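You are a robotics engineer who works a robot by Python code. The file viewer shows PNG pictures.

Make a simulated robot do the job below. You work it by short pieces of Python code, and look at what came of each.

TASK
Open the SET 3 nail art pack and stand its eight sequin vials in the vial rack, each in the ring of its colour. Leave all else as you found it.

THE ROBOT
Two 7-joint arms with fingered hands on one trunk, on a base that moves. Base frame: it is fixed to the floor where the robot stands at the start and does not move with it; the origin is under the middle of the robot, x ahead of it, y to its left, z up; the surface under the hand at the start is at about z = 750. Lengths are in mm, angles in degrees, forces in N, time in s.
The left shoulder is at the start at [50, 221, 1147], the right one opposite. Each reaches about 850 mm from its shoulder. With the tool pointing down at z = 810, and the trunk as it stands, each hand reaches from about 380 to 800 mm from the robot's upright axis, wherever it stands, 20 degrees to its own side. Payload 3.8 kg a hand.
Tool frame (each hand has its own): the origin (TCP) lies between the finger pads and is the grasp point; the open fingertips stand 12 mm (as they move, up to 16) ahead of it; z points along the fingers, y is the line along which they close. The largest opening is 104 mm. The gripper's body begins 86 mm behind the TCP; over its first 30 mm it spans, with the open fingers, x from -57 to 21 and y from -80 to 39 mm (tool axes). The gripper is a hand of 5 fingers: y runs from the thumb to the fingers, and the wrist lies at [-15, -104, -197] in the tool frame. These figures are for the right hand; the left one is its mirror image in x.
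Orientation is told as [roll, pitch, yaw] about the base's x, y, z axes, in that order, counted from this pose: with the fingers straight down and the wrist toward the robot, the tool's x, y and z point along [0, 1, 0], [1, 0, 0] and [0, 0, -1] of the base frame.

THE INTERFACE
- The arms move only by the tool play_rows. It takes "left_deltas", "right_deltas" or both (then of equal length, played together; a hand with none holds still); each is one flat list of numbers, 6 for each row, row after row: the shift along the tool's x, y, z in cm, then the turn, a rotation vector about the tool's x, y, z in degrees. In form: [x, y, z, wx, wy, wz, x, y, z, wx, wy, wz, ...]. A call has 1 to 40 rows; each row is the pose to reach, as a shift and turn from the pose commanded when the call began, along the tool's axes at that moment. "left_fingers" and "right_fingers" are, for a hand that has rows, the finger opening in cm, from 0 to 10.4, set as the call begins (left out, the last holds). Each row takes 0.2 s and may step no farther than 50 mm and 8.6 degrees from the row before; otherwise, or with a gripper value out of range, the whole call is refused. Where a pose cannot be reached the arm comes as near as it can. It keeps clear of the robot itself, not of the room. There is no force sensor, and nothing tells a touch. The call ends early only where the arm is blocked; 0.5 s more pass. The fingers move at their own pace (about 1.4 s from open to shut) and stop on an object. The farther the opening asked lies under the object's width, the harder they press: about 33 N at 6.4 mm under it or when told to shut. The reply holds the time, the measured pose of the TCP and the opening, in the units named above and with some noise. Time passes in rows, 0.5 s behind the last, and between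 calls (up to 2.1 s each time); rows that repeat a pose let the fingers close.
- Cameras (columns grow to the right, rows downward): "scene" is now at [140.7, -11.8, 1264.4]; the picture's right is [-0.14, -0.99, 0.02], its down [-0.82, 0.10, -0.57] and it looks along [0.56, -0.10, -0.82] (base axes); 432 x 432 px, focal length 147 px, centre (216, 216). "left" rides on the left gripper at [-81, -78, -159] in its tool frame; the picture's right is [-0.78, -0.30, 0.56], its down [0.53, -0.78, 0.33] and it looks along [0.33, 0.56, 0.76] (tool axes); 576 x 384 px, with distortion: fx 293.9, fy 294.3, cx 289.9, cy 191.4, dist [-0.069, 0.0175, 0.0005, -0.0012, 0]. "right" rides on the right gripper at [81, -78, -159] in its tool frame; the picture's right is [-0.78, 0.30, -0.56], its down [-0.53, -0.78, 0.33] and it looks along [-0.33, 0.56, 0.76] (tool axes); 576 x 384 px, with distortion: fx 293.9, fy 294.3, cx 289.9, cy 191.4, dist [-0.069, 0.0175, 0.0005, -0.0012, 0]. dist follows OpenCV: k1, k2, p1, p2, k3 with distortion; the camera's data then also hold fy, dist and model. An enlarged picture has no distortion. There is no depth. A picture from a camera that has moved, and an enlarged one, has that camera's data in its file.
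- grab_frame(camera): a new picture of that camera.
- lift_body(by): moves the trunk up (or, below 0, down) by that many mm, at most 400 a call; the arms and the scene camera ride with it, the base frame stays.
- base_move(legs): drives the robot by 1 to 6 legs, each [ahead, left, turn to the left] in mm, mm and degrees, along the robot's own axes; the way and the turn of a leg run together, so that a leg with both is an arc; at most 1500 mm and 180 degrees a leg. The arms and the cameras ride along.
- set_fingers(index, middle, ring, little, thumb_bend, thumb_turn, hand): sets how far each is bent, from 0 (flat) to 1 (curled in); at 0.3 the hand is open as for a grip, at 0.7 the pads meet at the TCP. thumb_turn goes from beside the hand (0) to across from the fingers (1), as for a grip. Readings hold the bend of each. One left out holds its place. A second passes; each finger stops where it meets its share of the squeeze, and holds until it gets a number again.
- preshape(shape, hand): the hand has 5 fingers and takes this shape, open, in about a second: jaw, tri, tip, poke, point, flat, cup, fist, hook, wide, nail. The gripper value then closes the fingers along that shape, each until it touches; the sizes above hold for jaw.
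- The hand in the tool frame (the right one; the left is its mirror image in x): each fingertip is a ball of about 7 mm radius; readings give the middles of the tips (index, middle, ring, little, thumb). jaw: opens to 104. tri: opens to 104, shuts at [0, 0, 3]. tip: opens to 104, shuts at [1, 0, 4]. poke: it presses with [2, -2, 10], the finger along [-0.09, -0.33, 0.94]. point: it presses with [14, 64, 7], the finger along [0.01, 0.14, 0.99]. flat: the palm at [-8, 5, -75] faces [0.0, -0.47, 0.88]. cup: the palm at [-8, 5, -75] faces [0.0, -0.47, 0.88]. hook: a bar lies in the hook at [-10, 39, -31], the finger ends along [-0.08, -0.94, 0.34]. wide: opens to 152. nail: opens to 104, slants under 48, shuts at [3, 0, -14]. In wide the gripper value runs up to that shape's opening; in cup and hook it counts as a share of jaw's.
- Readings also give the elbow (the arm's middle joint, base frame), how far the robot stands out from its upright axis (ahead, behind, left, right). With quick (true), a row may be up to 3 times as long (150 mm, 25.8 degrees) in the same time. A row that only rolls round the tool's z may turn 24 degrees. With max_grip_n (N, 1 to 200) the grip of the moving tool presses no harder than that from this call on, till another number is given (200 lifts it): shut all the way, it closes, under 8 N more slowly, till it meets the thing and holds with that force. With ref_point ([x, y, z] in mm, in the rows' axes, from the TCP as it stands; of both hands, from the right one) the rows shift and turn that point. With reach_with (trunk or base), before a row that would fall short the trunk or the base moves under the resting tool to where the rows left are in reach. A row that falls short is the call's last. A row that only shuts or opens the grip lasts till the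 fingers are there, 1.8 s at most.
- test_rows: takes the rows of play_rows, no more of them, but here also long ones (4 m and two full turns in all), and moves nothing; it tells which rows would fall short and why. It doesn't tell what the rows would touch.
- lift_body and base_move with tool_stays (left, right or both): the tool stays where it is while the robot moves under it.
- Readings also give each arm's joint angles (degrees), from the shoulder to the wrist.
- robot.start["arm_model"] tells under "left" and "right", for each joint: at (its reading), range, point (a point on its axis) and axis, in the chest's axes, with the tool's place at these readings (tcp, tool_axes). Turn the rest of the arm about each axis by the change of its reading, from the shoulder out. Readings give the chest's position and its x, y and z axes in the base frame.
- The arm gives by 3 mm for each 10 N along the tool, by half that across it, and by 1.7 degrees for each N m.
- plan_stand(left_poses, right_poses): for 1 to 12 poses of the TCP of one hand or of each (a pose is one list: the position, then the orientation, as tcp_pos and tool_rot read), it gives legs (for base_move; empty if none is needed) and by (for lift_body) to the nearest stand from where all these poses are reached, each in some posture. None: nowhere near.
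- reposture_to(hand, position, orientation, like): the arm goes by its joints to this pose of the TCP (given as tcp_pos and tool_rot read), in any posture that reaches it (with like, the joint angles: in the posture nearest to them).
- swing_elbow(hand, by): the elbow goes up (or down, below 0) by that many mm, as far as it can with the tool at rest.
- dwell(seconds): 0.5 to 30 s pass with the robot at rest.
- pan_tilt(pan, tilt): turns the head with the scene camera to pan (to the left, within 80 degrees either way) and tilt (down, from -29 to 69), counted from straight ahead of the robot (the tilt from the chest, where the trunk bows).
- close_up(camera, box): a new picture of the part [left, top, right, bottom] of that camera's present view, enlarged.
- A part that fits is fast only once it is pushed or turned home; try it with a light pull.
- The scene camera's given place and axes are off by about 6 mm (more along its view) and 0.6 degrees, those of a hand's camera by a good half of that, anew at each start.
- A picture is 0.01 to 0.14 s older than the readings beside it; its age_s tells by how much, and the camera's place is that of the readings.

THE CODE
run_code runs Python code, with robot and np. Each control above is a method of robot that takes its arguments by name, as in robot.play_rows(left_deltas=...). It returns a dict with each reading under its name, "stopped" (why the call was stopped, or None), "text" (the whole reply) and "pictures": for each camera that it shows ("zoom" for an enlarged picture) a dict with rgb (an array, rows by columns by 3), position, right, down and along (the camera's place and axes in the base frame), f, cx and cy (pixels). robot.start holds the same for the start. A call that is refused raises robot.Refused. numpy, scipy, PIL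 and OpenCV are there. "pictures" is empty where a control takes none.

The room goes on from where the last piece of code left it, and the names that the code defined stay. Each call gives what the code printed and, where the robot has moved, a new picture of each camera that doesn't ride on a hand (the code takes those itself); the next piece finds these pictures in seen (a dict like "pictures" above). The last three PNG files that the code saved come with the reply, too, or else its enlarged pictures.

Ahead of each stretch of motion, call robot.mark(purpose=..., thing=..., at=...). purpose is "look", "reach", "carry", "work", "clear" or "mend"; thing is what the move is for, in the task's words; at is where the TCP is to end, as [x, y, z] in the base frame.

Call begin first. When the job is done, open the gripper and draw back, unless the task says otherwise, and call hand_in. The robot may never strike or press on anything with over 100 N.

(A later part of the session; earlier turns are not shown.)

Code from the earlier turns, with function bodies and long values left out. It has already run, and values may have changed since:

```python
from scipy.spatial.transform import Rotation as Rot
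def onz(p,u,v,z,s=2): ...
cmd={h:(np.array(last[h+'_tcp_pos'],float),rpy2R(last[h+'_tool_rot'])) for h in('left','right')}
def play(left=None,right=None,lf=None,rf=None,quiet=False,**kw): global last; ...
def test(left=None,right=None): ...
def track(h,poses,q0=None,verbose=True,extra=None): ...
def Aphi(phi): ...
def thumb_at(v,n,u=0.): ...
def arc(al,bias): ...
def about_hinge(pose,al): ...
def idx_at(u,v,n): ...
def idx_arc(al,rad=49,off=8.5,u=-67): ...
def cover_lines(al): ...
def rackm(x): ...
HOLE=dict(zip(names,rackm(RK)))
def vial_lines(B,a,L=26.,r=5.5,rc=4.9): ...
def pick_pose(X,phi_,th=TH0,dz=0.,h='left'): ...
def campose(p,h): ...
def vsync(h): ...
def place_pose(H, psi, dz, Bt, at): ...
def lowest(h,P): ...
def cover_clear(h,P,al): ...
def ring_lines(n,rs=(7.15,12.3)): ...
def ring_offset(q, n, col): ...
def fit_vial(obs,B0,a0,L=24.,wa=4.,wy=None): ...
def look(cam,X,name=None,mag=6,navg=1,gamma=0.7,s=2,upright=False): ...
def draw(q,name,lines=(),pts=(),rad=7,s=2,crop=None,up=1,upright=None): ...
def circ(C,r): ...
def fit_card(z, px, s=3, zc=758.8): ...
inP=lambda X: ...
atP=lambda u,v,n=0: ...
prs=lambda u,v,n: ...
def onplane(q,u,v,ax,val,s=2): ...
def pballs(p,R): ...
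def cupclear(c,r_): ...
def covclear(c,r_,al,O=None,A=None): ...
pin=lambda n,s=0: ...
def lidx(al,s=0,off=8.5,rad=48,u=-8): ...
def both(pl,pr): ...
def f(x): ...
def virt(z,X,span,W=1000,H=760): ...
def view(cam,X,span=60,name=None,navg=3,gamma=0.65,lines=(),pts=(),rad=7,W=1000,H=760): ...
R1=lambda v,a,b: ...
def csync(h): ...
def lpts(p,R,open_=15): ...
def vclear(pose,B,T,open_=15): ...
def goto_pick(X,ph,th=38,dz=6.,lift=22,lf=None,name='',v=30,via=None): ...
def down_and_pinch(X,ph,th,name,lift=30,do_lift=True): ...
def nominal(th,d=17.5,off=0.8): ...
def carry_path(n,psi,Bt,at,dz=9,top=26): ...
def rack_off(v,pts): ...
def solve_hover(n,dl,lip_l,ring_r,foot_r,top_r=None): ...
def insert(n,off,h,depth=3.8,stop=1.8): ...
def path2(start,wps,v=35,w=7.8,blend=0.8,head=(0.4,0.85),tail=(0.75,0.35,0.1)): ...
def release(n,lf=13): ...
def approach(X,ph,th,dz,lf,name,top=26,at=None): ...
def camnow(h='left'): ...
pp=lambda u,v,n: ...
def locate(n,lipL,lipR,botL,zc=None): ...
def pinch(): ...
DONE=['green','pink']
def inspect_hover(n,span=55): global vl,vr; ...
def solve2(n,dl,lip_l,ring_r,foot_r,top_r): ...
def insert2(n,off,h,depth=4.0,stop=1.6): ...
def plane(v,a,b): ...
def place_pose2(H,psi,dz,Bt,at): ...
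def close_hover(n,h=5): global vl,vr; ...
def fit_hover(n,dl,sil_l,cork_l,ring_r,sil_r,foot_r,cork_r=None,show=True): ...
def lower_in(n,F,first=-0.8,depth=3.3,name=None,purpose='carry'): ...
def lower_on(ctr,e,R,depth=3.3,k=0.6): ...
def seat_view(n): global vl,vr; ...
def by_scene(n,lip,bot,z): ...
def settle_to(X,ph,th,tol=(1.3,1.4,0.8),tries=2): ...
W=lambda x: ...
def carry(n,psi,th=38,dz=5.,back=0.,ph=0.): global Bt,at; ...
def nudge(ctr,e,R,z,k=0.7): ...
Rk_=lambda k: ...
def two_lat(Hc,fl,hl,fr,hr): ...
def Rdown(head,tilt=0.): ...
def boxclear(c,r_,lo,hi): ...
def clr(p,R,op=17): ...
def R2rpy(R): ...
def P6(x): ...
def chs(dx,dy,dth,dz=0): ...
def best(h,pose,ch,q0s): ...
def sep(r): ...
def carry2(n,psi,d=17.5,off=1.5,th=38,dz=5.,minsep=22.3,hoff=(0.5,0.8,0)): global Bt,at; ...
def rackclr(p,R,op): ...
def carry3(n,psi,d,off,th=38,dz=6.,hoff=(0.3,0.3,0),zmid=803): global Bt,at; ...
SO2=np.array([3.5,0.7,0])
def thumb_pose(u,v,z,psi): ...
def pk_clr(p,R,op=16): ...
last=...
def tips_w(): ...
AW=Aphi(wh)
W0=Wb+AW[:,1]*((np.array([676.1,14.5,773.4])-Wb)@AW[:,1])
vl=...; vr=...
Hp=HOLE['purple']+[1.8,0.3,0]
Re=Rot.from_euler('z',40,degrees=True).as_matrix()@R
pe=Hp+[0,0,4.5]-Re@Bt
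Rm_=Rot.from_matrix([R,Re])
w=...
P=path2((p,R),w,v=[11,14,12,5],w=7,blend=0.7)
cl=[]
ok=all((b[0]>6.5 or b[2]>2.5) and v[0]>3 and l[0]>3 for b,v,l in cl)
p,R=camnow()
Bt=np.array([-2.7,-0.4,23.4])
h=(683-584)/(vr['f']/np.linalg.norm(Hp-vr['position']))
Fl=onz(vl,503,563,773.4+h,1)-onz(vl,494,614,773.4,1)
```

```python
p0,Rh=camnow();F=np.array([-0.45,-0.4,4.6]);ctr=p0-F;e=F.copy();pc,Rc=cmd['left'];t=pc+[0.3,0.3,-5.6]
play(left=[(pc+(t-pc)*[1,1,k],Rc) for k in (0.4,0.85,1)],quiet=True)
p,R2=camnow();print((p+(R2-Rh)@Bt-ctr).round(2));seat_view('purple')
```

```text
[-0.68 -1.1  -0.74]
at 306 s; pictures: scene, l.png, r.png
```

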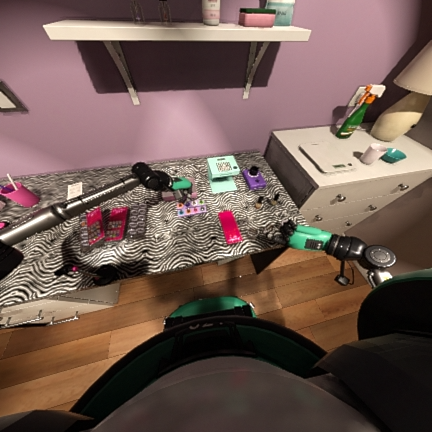

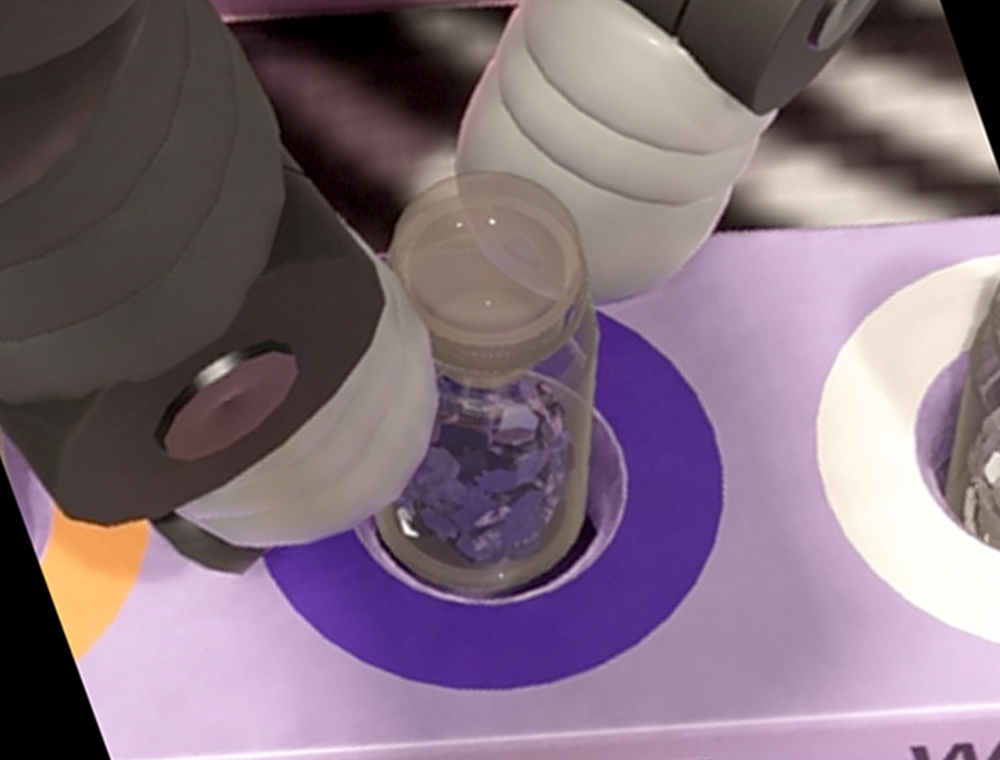

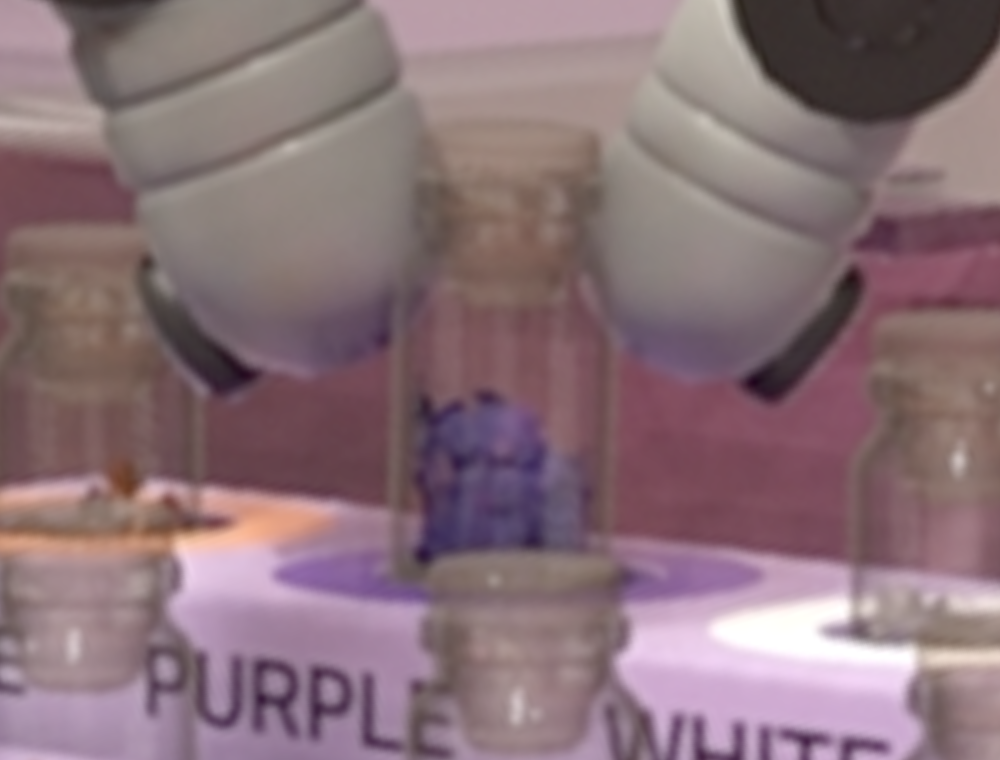

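```python
pc,Rc=cmd['left'];t=pc+[0.55,-0.2,-4.2]
play(left=[(pc+(t-pc)*[1,1,k],Rc) for k in (0.3,0.75,1)],quiet=True)
p,R2=camnow();print((p+(R2-Rh)@Bt-ctr).round(2),sep(last));seat_view('purple')
```

```text
[ 0.68 -1.11 -4.81] 21.1
at 307 s; pictures: scene, l.png, r.png
```

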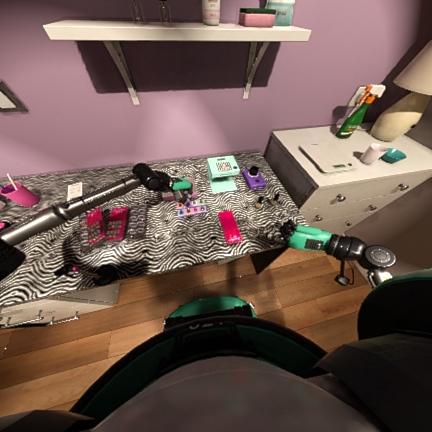

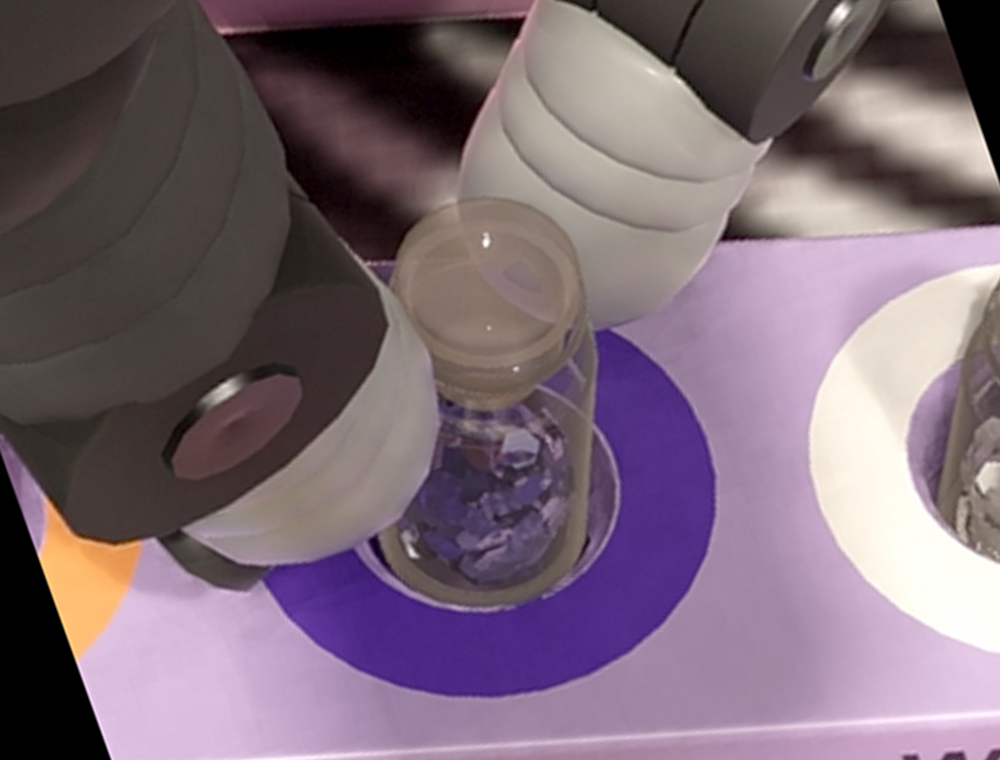

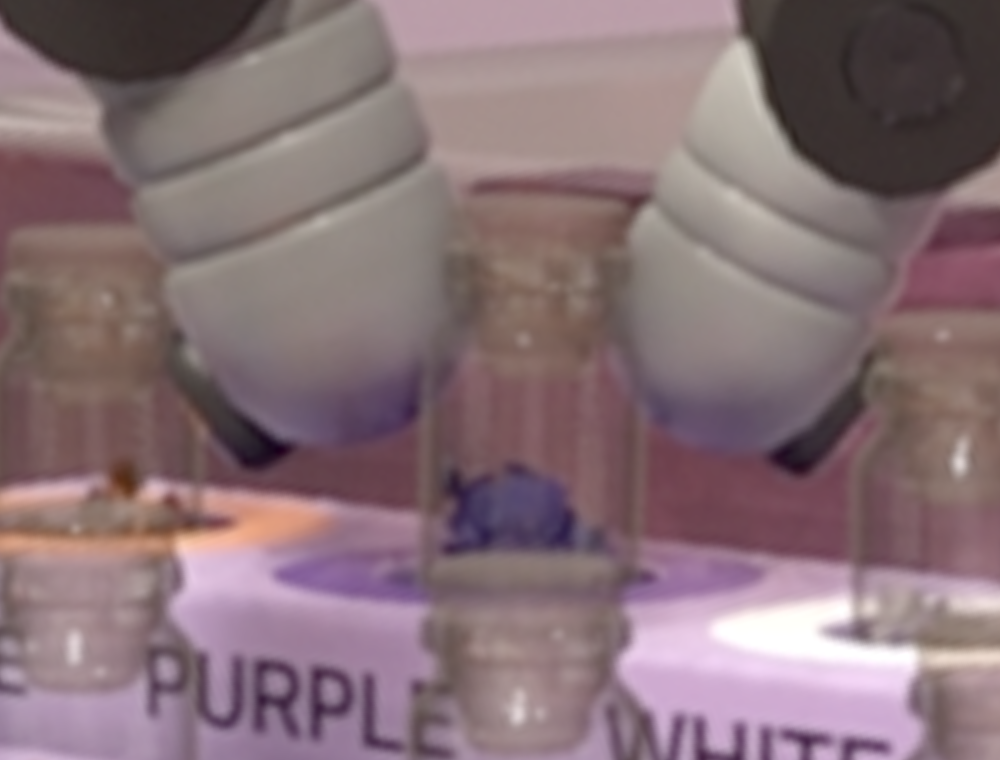

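```python
robot.mark(purpose='clear',thing='purple sequin vial',at=[float(x) for x in camnow()[0]])
r=play(left=[cmd['left']],lf=15,quiet=True);print(sep(r))
seat_view('purple');vs=view('scene',[535,-120,760],260,'s.png',navg=8)
```

```text
29.9
at 308 s; pictures: scene, l.png, r.png, s.png
```

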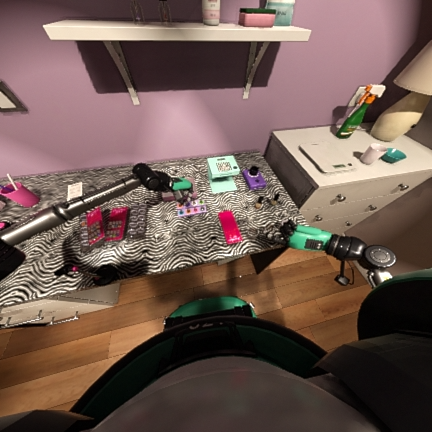

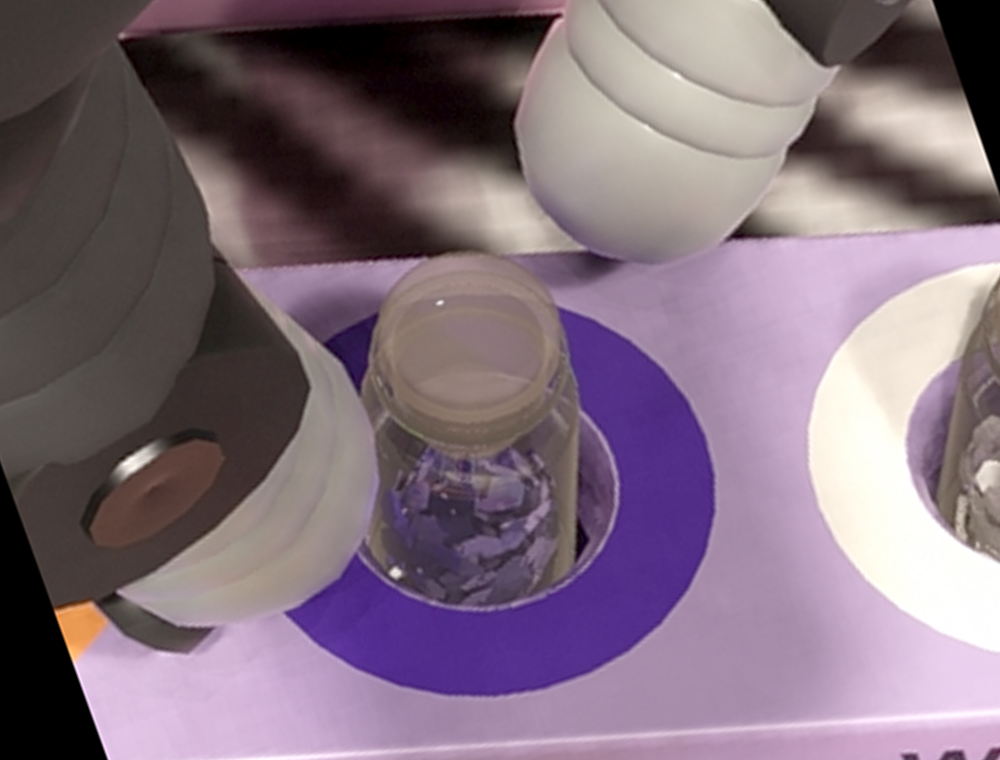

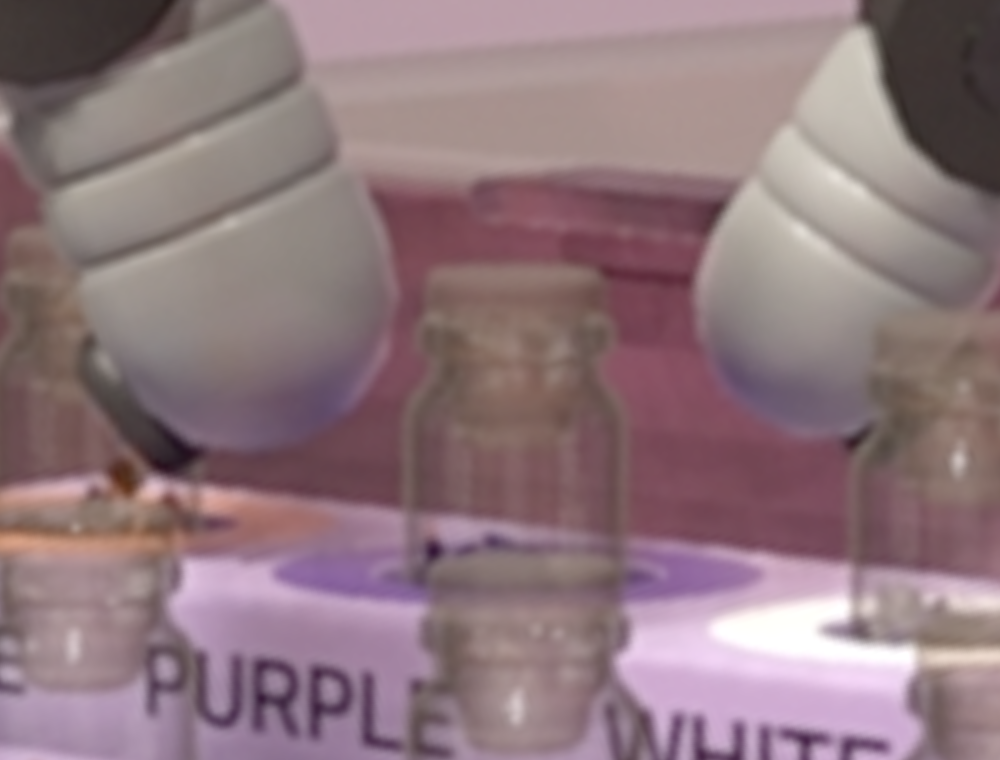

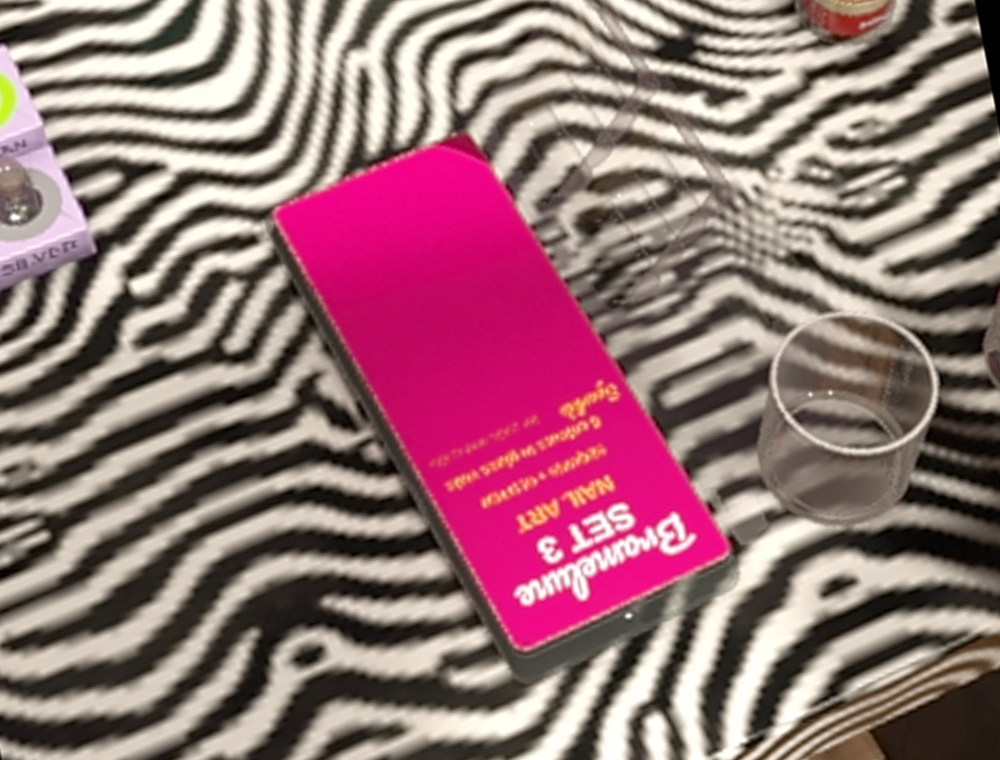

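```python
DONE.append('purple')
C4=[onz(vs,*uv,760.5,1)+SO2*0.6 for uv in ((519,655),(732,555),(466,133),(272,211))];PO=np.mean(C4,0);dd=(C4[3]+C4[2]-C4[0]-C4[1]);phi=np.degrees(np.arctan2(dd[1],dd[0]));PA=Aphi(phi);print(PO.round(1),phi)
print('desk edge',onz(vs,720,758,749.3,1).round(),onz(vs,995,635,749.3,1).round())
p,R=csync('left');Rt=Rdown(phi+90,0);Tq=PO+PA@np.array([-2,2,0.]);Tq[2]=783;Rm_=Rot.from_matrix([R,Rt])
P1=[(p+[0,0,3],R),(p+[0,0,12],R),(p+[-3,-3,25],R)]
P2=path2(P1[-1],[(p+[-30,-40,36],Rm_.mean([0.75,0.25]).as_matrix()),(Tq+[8,22,30],Rm_.mean([0.1,0.9]).as_matrix()),(Tq,Rt)],v=[30,40,22],w=8,blend=0.9,head=(0.8,))
print([rackclr(*x,16)['vials'][0] for x in P1]);
_=track('left',P2+[(Tq+[0,0,-13],Rt),(Tq+[-44,48,-13],Rdown(phi+90-14,0))],extra=lambda p,R:(rackclr(p,R,55)['vials'][0],covclear(*lpts(p,R,55)[:2],122)[0]));r=test(left=P1+P2)
```

```text
[ 538.7 -117.9  760.5] 5.635631781404173
desk edge [ 422. -133.  749.] [ 427. -210.  749.]
[1.6, 5.5, 16.3]
[647.  26. 821.] q [ 69.  36. -75.  98.  52. -55.  25.] e 0.0 0.0 elb [ 383.  372. 1030.] wr [ 574.  104. 1018.] cam [535.  13. 979.] (22.9, 158)
[630.   4. 824.] q [ 67.  33. -75. 102.  42. -62.  39.] e 0.0 0.0 elb [ 386.  359. 1021.] wr [ 548.   72. 1021.] cam [520. -24. 983.] (24.1, 138)
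[611. -19. 823.] q [ 66.  29. -76. 105.  34. -69.  51.] e 0.0 0.0 elb [ 390.  341. 1011.] wr [ 521.   38. 1020.] cam [506. -60. 982.] (30.2, 117)
[591. -41. 820.] q [ 65.  25. -78. 106.  28. -77.  62.] e 0.0 0.0 elb [ 395.  317. 1000.] wr [ 495.    4. 1017.] cam [493. -96. 979.] (39.4, 98)
[571. -63. 817.] q [ 64.  19. -80. 106.  23. -85.  72.] e 0.0 0.0 elb [399. 289. 992.] wr [ 470.  -32. 1014.] cam [ 481. -131.  976.] (55.2, 81)
[553. -85. 813.] q [ 64.  13. -82. 104.  21. -92.  81.] e 0.0 0.0 elb [402. 260. 987.] wr [ 449.  -66. 1010.] cam [ 472. -162.  971.] (74.4, 65)
[ 542. -101.  802.] q [ 63.   9. -84. 100.  19. -95.  87.] e 0.0 0.0 elb [402. 236. 983.] wr [437. -91. 999.] cam [ 468. -185.  961.] (88.1, 49)
[ 538. -111.  790.] q [ 63.   6. -86.  97.  18. -95.  90.] e 0.0 0.0 elb [401. 224. 981.] wr [ 433. -104.  988.] cam [ 467. -198.  949.] (90.7, 36)
[ 537. -115.  785.] q [ 63.   5. -87.  96.  18. -95.  91.] e 0.0 0.0 elb [401. 218. 980.] wr [ 432. -110.  982.] cam [ 467. -203.  944.] (91.5, 30)
[ 537. -116.  783.] q [ 63.   5. -87.  96.  19. -95.  92.] e 0.0 0.0 elb [401. 216. 981.] wr [ 431. -111.  980.] cam [ 467. -204.  942.] (91.8, 28)
[ 537. -116.  770.] q [ 62.   5. -88.  94.  18. -93.  93.] e 0.0 0.0 elb [398. 216. 977.] wr [ 431. -111.  967.] cam [ 467. -204.  929.] (87.0, 24)
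[493. -68. 770.] q [ 62.  19. -91. 113.  16. -88.  85.] e 0.0 0.0 elb [388. 291. 977.] wr [391. -38. 967.] cam [ 404. -137.  929.] (99.9, 66)
every row is in reach
left fingertips at the last pose, as now bent (base frame): [[549.0, -115.0, 780.0], [530.0, -107.0, 832.0], [527.0, -91.0, 841.0], [525.0, -79.0, 847.0], [519.0, -117.0, 781.0]]
at 308 s; pictures: scene
```

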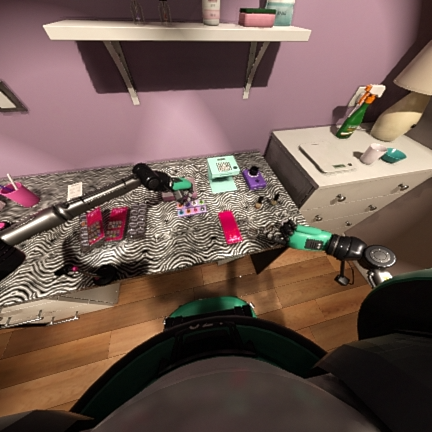

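```python
robot.mark(purpose='clear',thing='purple sequin vial',at=[float(x) for x in P1[-1][0]])
r=play(left=P1,quiet=True)
robot.mark(purpose='reach',thing='SET 3 nail art pack',at=[float(x) for x in Tq-[0,0,15]])
r=play(left=P2,lf=55)
p,R=camnow();ft=np.array(r['left_fingertips']);print(ft[[0,4]],inP(p+ft[[0,4]]@R.T).round(1))
vl=view('left',PO+[0,0,8],130,'l.png',navg=2);vr=view('right',PO+[0,0,12],110,'r.png',navg=6);vs=view('scene',[643,30,775],150,'s.png',navg=6)
```

```text
t 311.7 stopped None
left [535.4, -115.4, 783.2] [0.2, 0.3, 5.5] gap 52.9 q [60.4, 4.7, -84.6, 95.9, 15.8, -96.1, 89.5] err [-1.1  0.7  0.2] 0.4
[[  0.1  33.7   4.6]
 [ -0.6 -35.6   3.3]] [[ 30.2   2.5  17.6]
 [-39.1   1.8  19.1]]
at 312 s; pictures: scene, l.png, r.png, s.png
```

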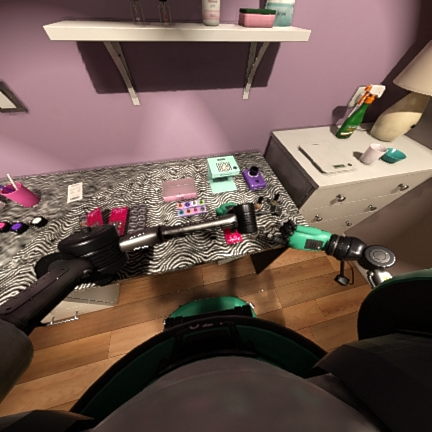

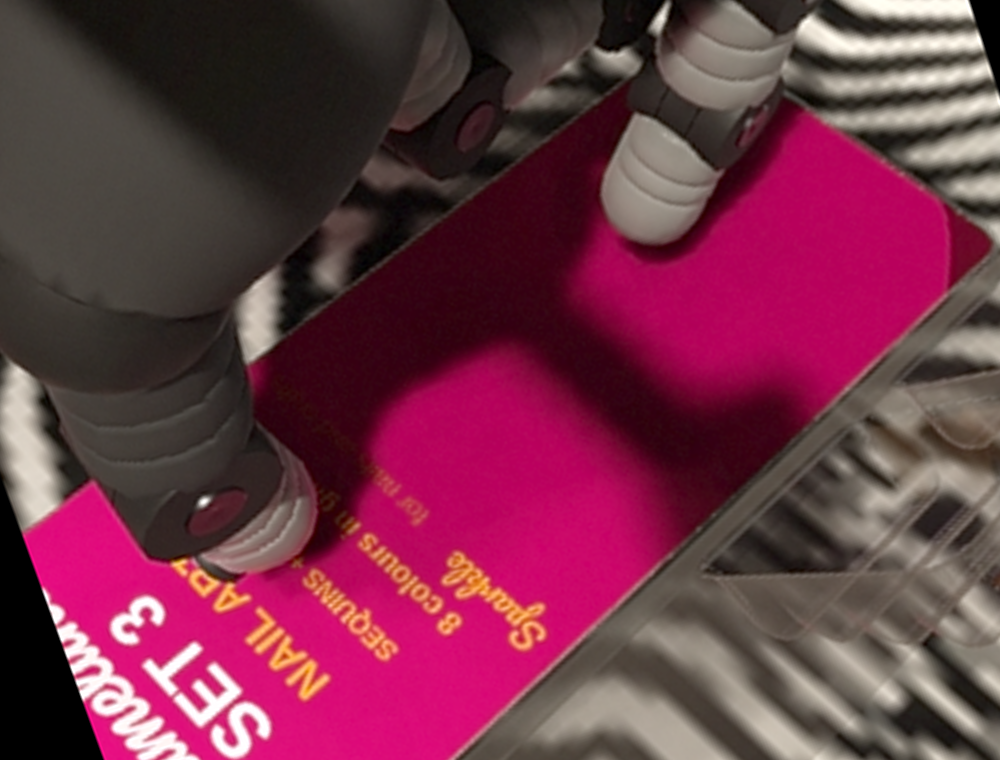

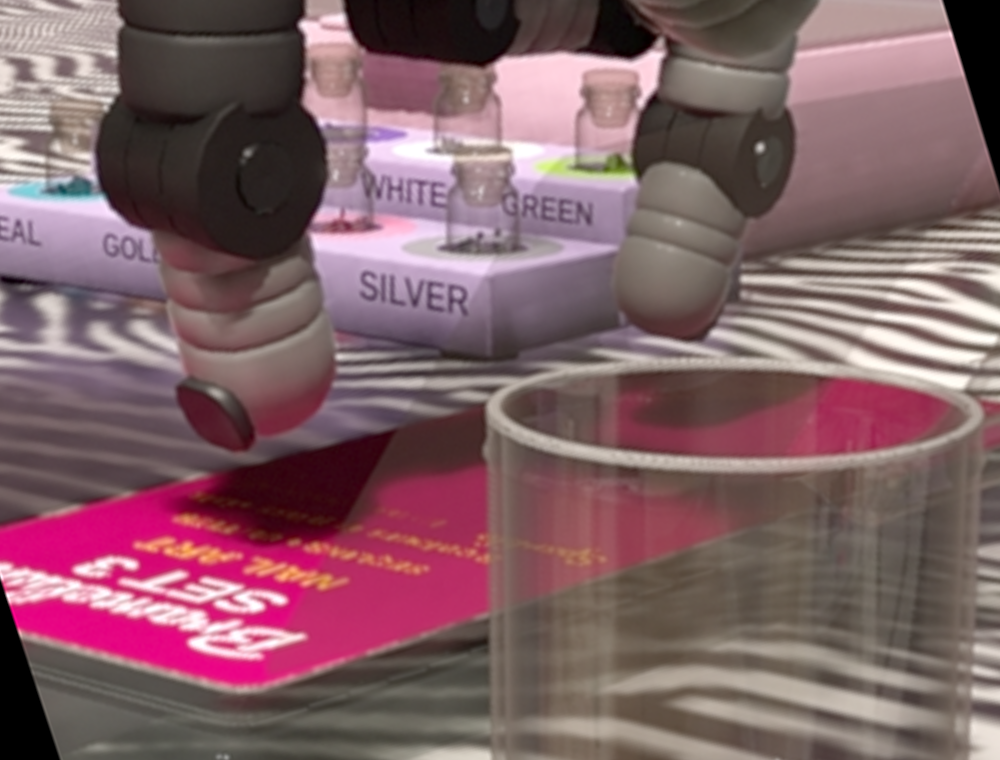

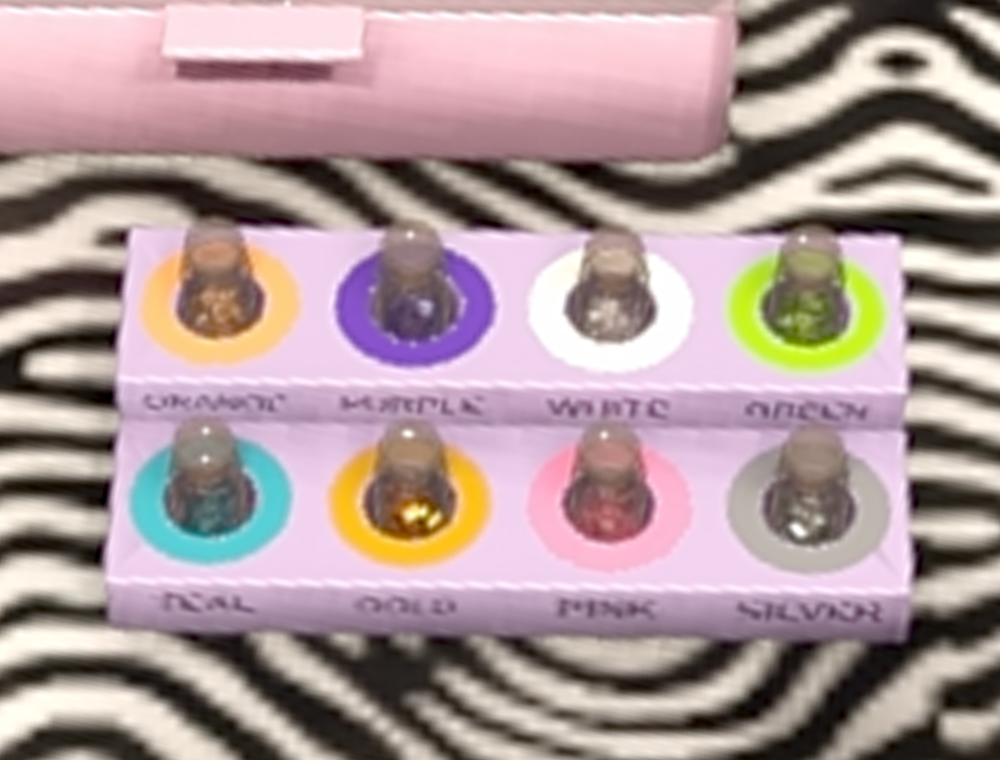

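```python
pc,Rc=cmd['left'];R1_=Rot.from_rotvec(PA[:,1]*np.radians(-1.0)).as_matrix()@Rc
if ((R1_-Rc)@np.array([0,-35,3]))[2]>0: R1_=Rot.from_rotvec(PA[:,1]*np.radians(1.0)).as_matrix()@Rc
q0=pc+[0,0,-13.2];D=np.array([-36,46,0.])
Pd=[(pc+[0,0,-5],R1_),(pc+[0,0,-10.5],R1_),(q0+[0,0,0.4],R1_)]
Ps=[(q0+D*np.array([k**1.25,k**0.9,0]),Rot.from_euler('z',-12*k,degrees=True).as_matrix()@R1_) for k in (0.03,0.13,0.3,0.5,0.7,0.87,0.97,1)]
robot.mark(purpose='carry',thing='SET 3 nail art pack',at=[float(x) for x in Ps[-1][0]])
r=play(left=Pd+Ps);print(r['left_fingertips'][0],r['left_fingertips'][4])
vl=view('left',Ps[-1][0]+[0,-10,-8],170,'l.png',navg=2);vr=view('right',Ps[-1][0]+[0,-20,5],170,'r.png',navg=6)
```

```text
t 314.1 stopped None
left [498.5, -70.0, 774.0] [-0.3, -0.5, -6.0] gap 56.2 q [59.7, 18.5, -88.9, 112.3, 14.7, -90.1, 85.4] err [-2.   0.1  4.2] 0.7
[0.1, 33.7, 4.6] [1.3, -36.3, 3.3]
at 314 s; pictures: scene, l.png, r.png
```

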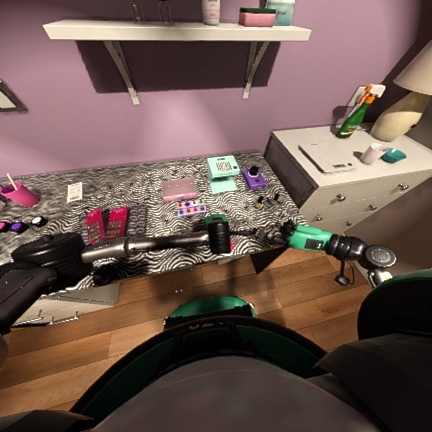

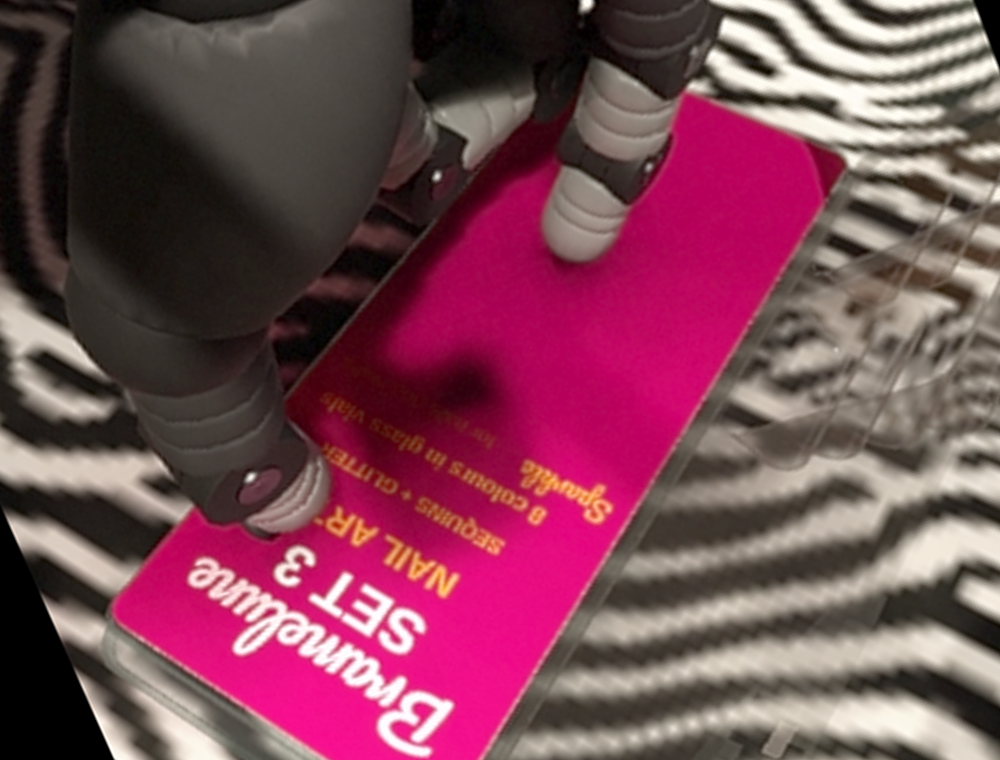

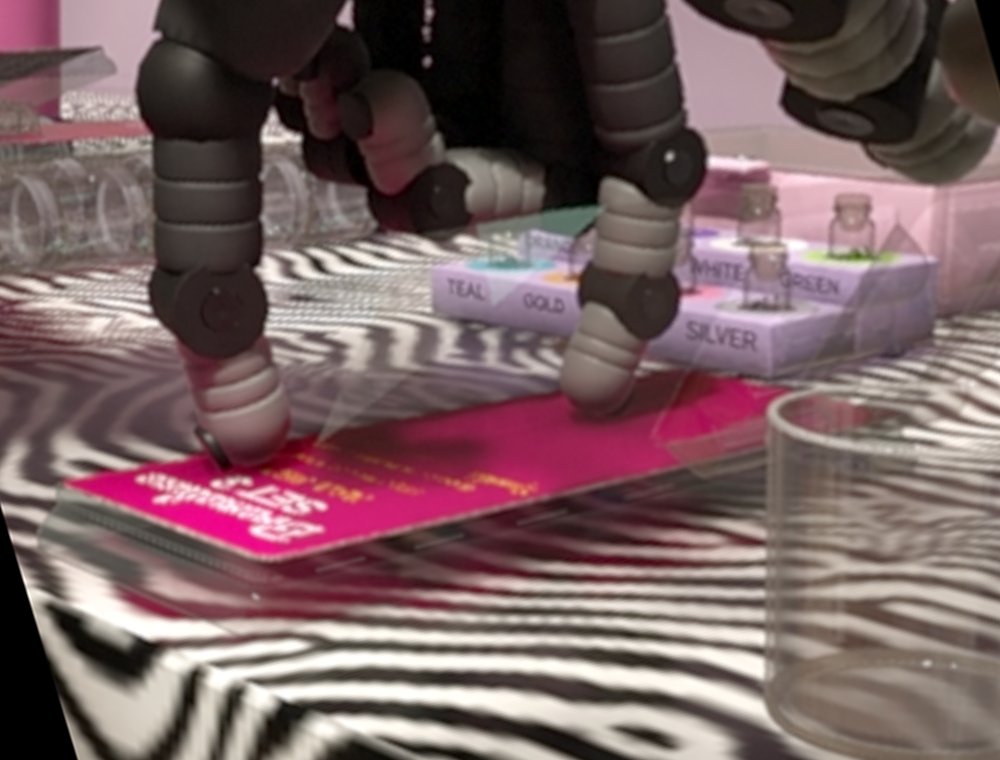

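```python
pc,Rc=cmd['left'];pr,Rr=cmd['right']
PL=[(pc+np.array(v),Rc) for v in ((0,0,5),(0,3,18),(-2,16,42),(-6,42,68),(-10,74,88),(-14,102,99),(-16,118,103),(-16,122,104))]
PR=[(pr+np.array([0,-25,60])*k,Rr) for k in (0.04,0.15,0.33,0.55,0.75,0.9,0.98,1)]
t=test(left=PL,right=PR)
if 'every row is in reach' in t['text'] and 'fall short' not in t['text']:
    robot.mark(purpose='clear',thing='SET 3 nail art pack',at=[float(x) for x in PL[-1][0]])
    r=play(left=PL,right=PR)
    r=robot.preshape(shape='jaw',hand='right');last=r;print(r['stopped'],r['right_finger_gap'],r['left_finger_gap'],r['right_tcp_pos'])
    vs=view('scene',[500,-110,765],280,'s.png',navg=8);vs2=view('scene',[643,30,775],150,'s2.png',navg=8);vl=view('left',[643,30,775],150,'l.png',navg=4)
```

```text
every row is in reach
left fingertips at the last pose, as now bent (base frame): [[517.0, 49.0, 871.0], [480.0, 62.0, 922.0], [479.0, 78.0, 930.0], [479.0, 89.0, 937.0], [448.0, 58.0, 871.0]]
right fingertips at the last pose, as now bent (base frame): [[459.0, -243.0, 890.0], [421.0, -314.0, 938.0], [424.0, -316.0, 954.0], [426.0, -316.0, 966.0], [434.0, -275.0, 900.0]]
t 316.3 stopped None
left [483.5, 52.0, 877.1] [-0.2, -0.8, -6.5] gap 55.8 q [64.5, 44.2, -77.0, 139.8, 28.2, -94.4, 79.0] err [-1.   0.1  3.3] 0.3
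right [466.2, -305.4, 902.6] [-61.9, 0.3, 92.0] gap 0.0 q [-36.1, 20.6, 42.5, 138.4, -82.6, 63.4, 50.0] err [-1.6  1.4  1.5] 0.2
None 91.8 55.8 [466.4, -305.3, 902.5]
at 318 s; pictures: scene, s.png, s2.png, l.png
```

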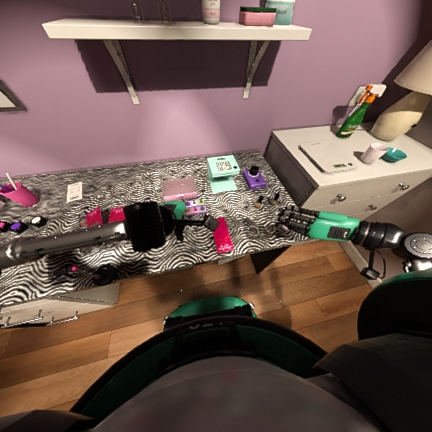

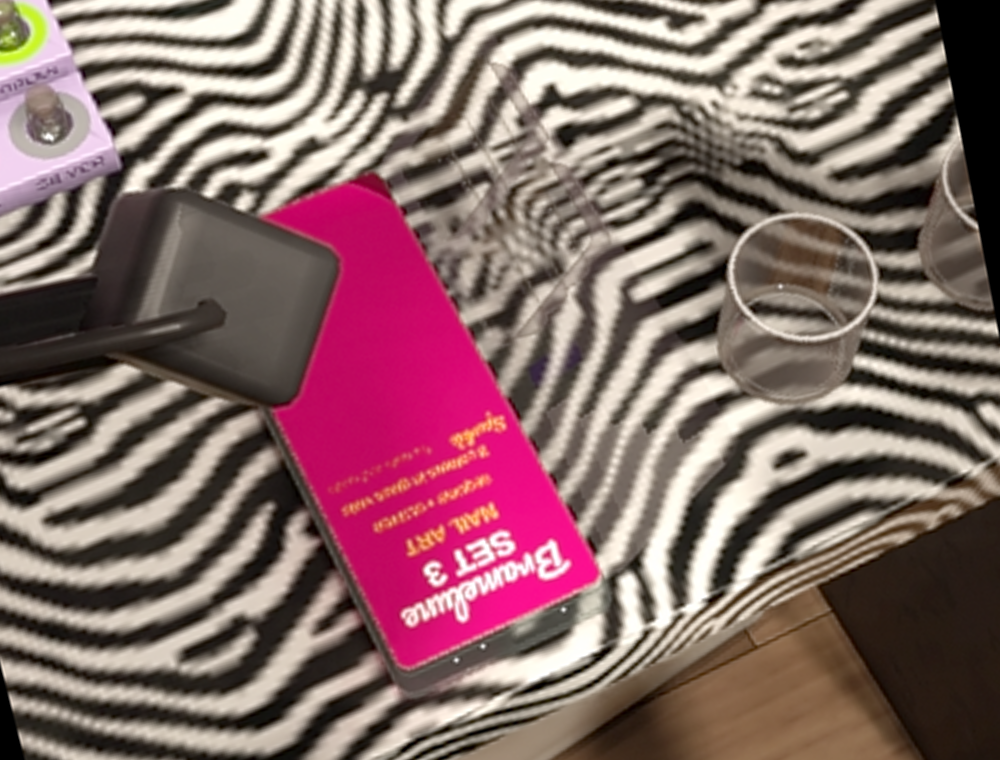

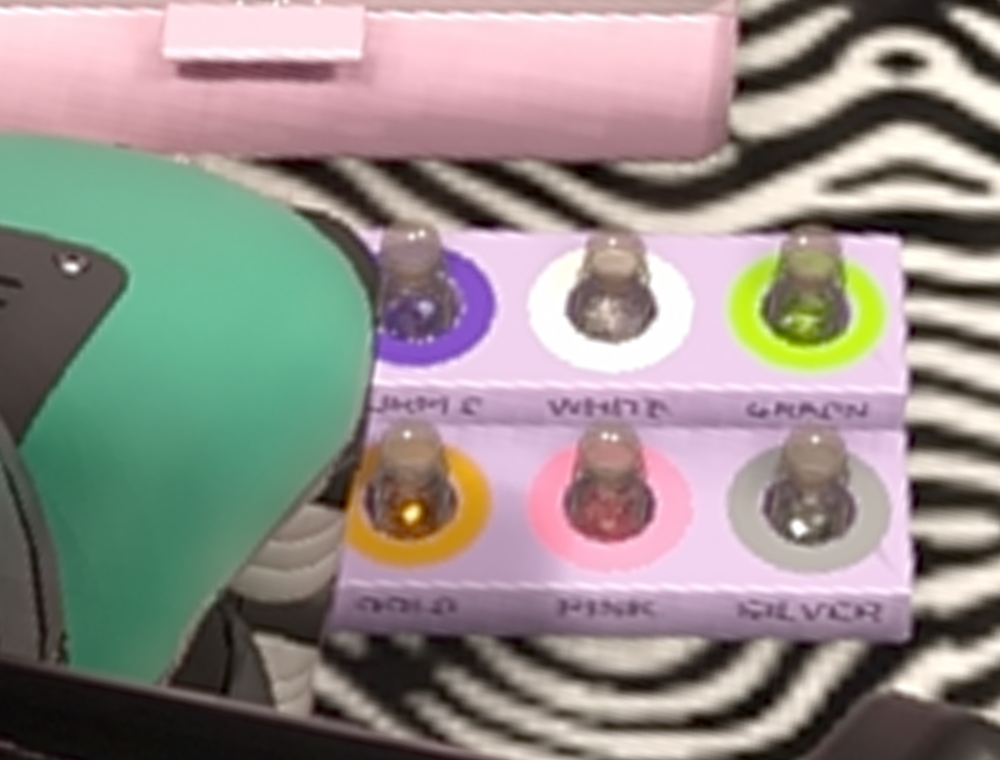

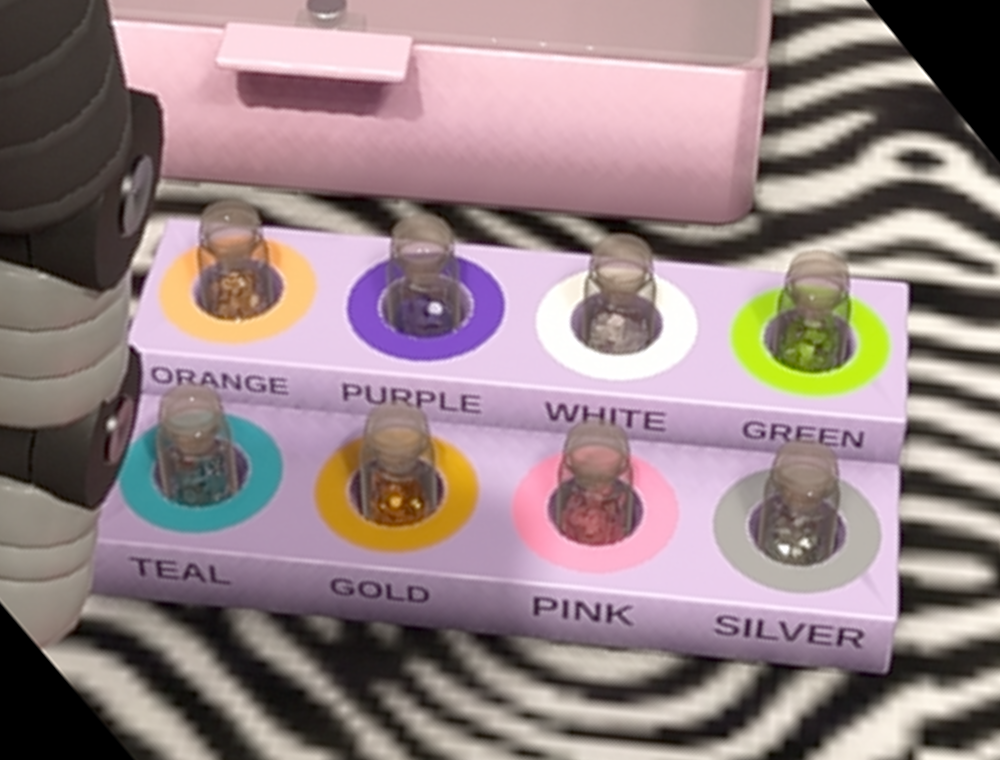

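```python
nl,nr,fr=[onz(vs,*uv,760.5,1) for uv in ((402,673),(602,578),(375,170))];print('pack centre',((nl+fr)/2).round(1),'heading',np.degrees(np.arctan2(*(fr-nr)[1::-1])).round(1),'cup',onz(vs,803,276,789,1).round(1))
a=view('left',[641,59,776],62,'l.png',navg=4,gamma=0.8);b=view('left',[646,-1,776],66,'l2.png',navg=4,gamma=0.8);c=view('right',[643,30,775],140,'r.png',navg=8)
```

```text
pack centre [506.5 -78.8 760.5] heading 4.1 cup [ 486.5 -194.3  789. ]
at 318 s; pictures: l.png, l2.png, r.png
```

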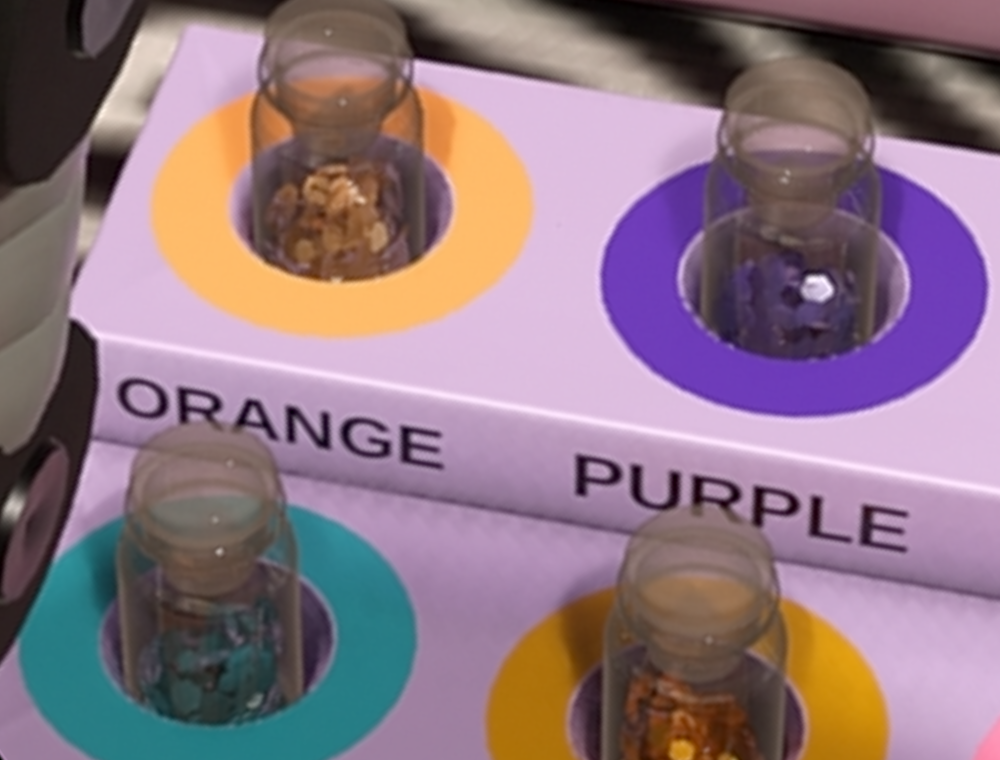

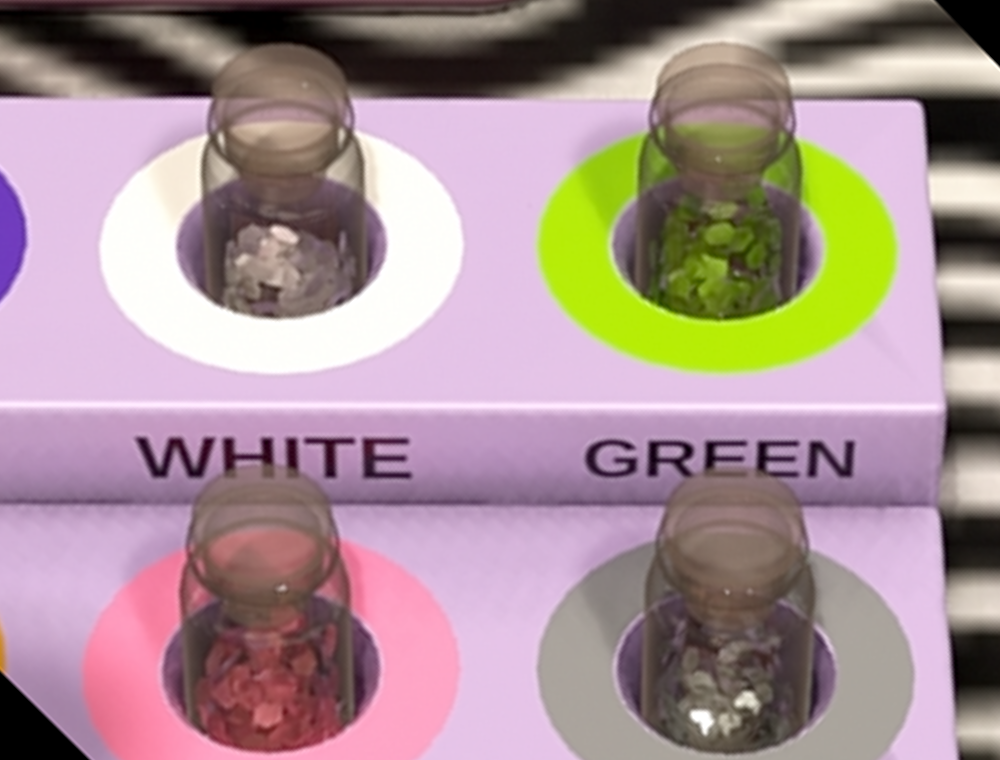

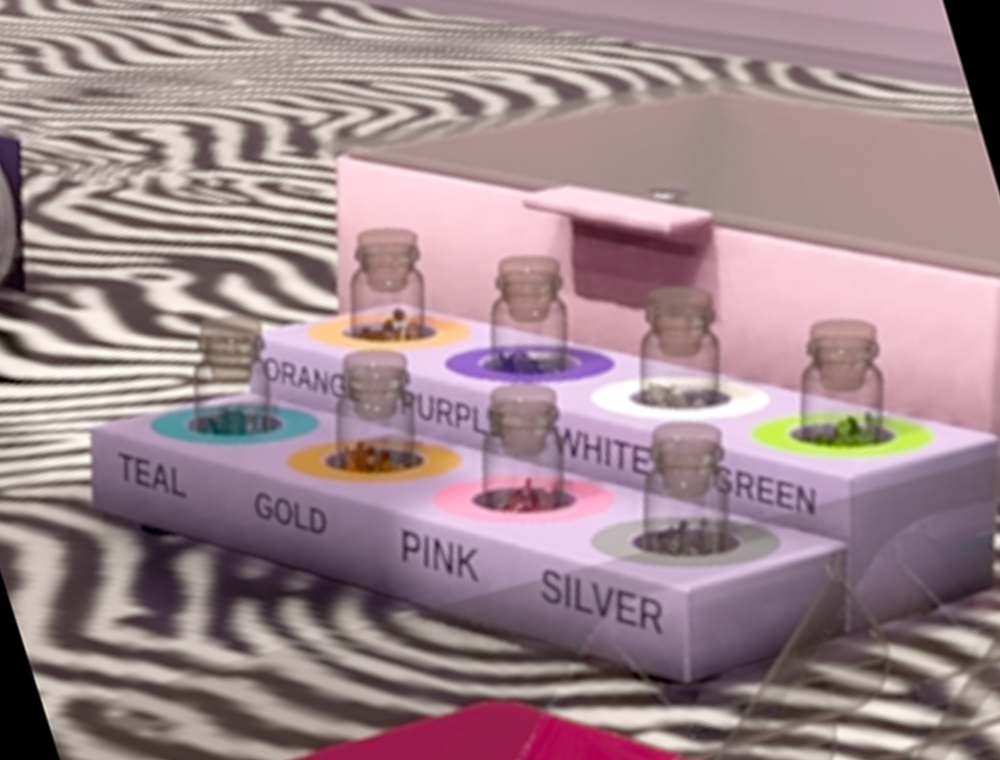

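Request:
hand_in()

```text
Handed in.
```

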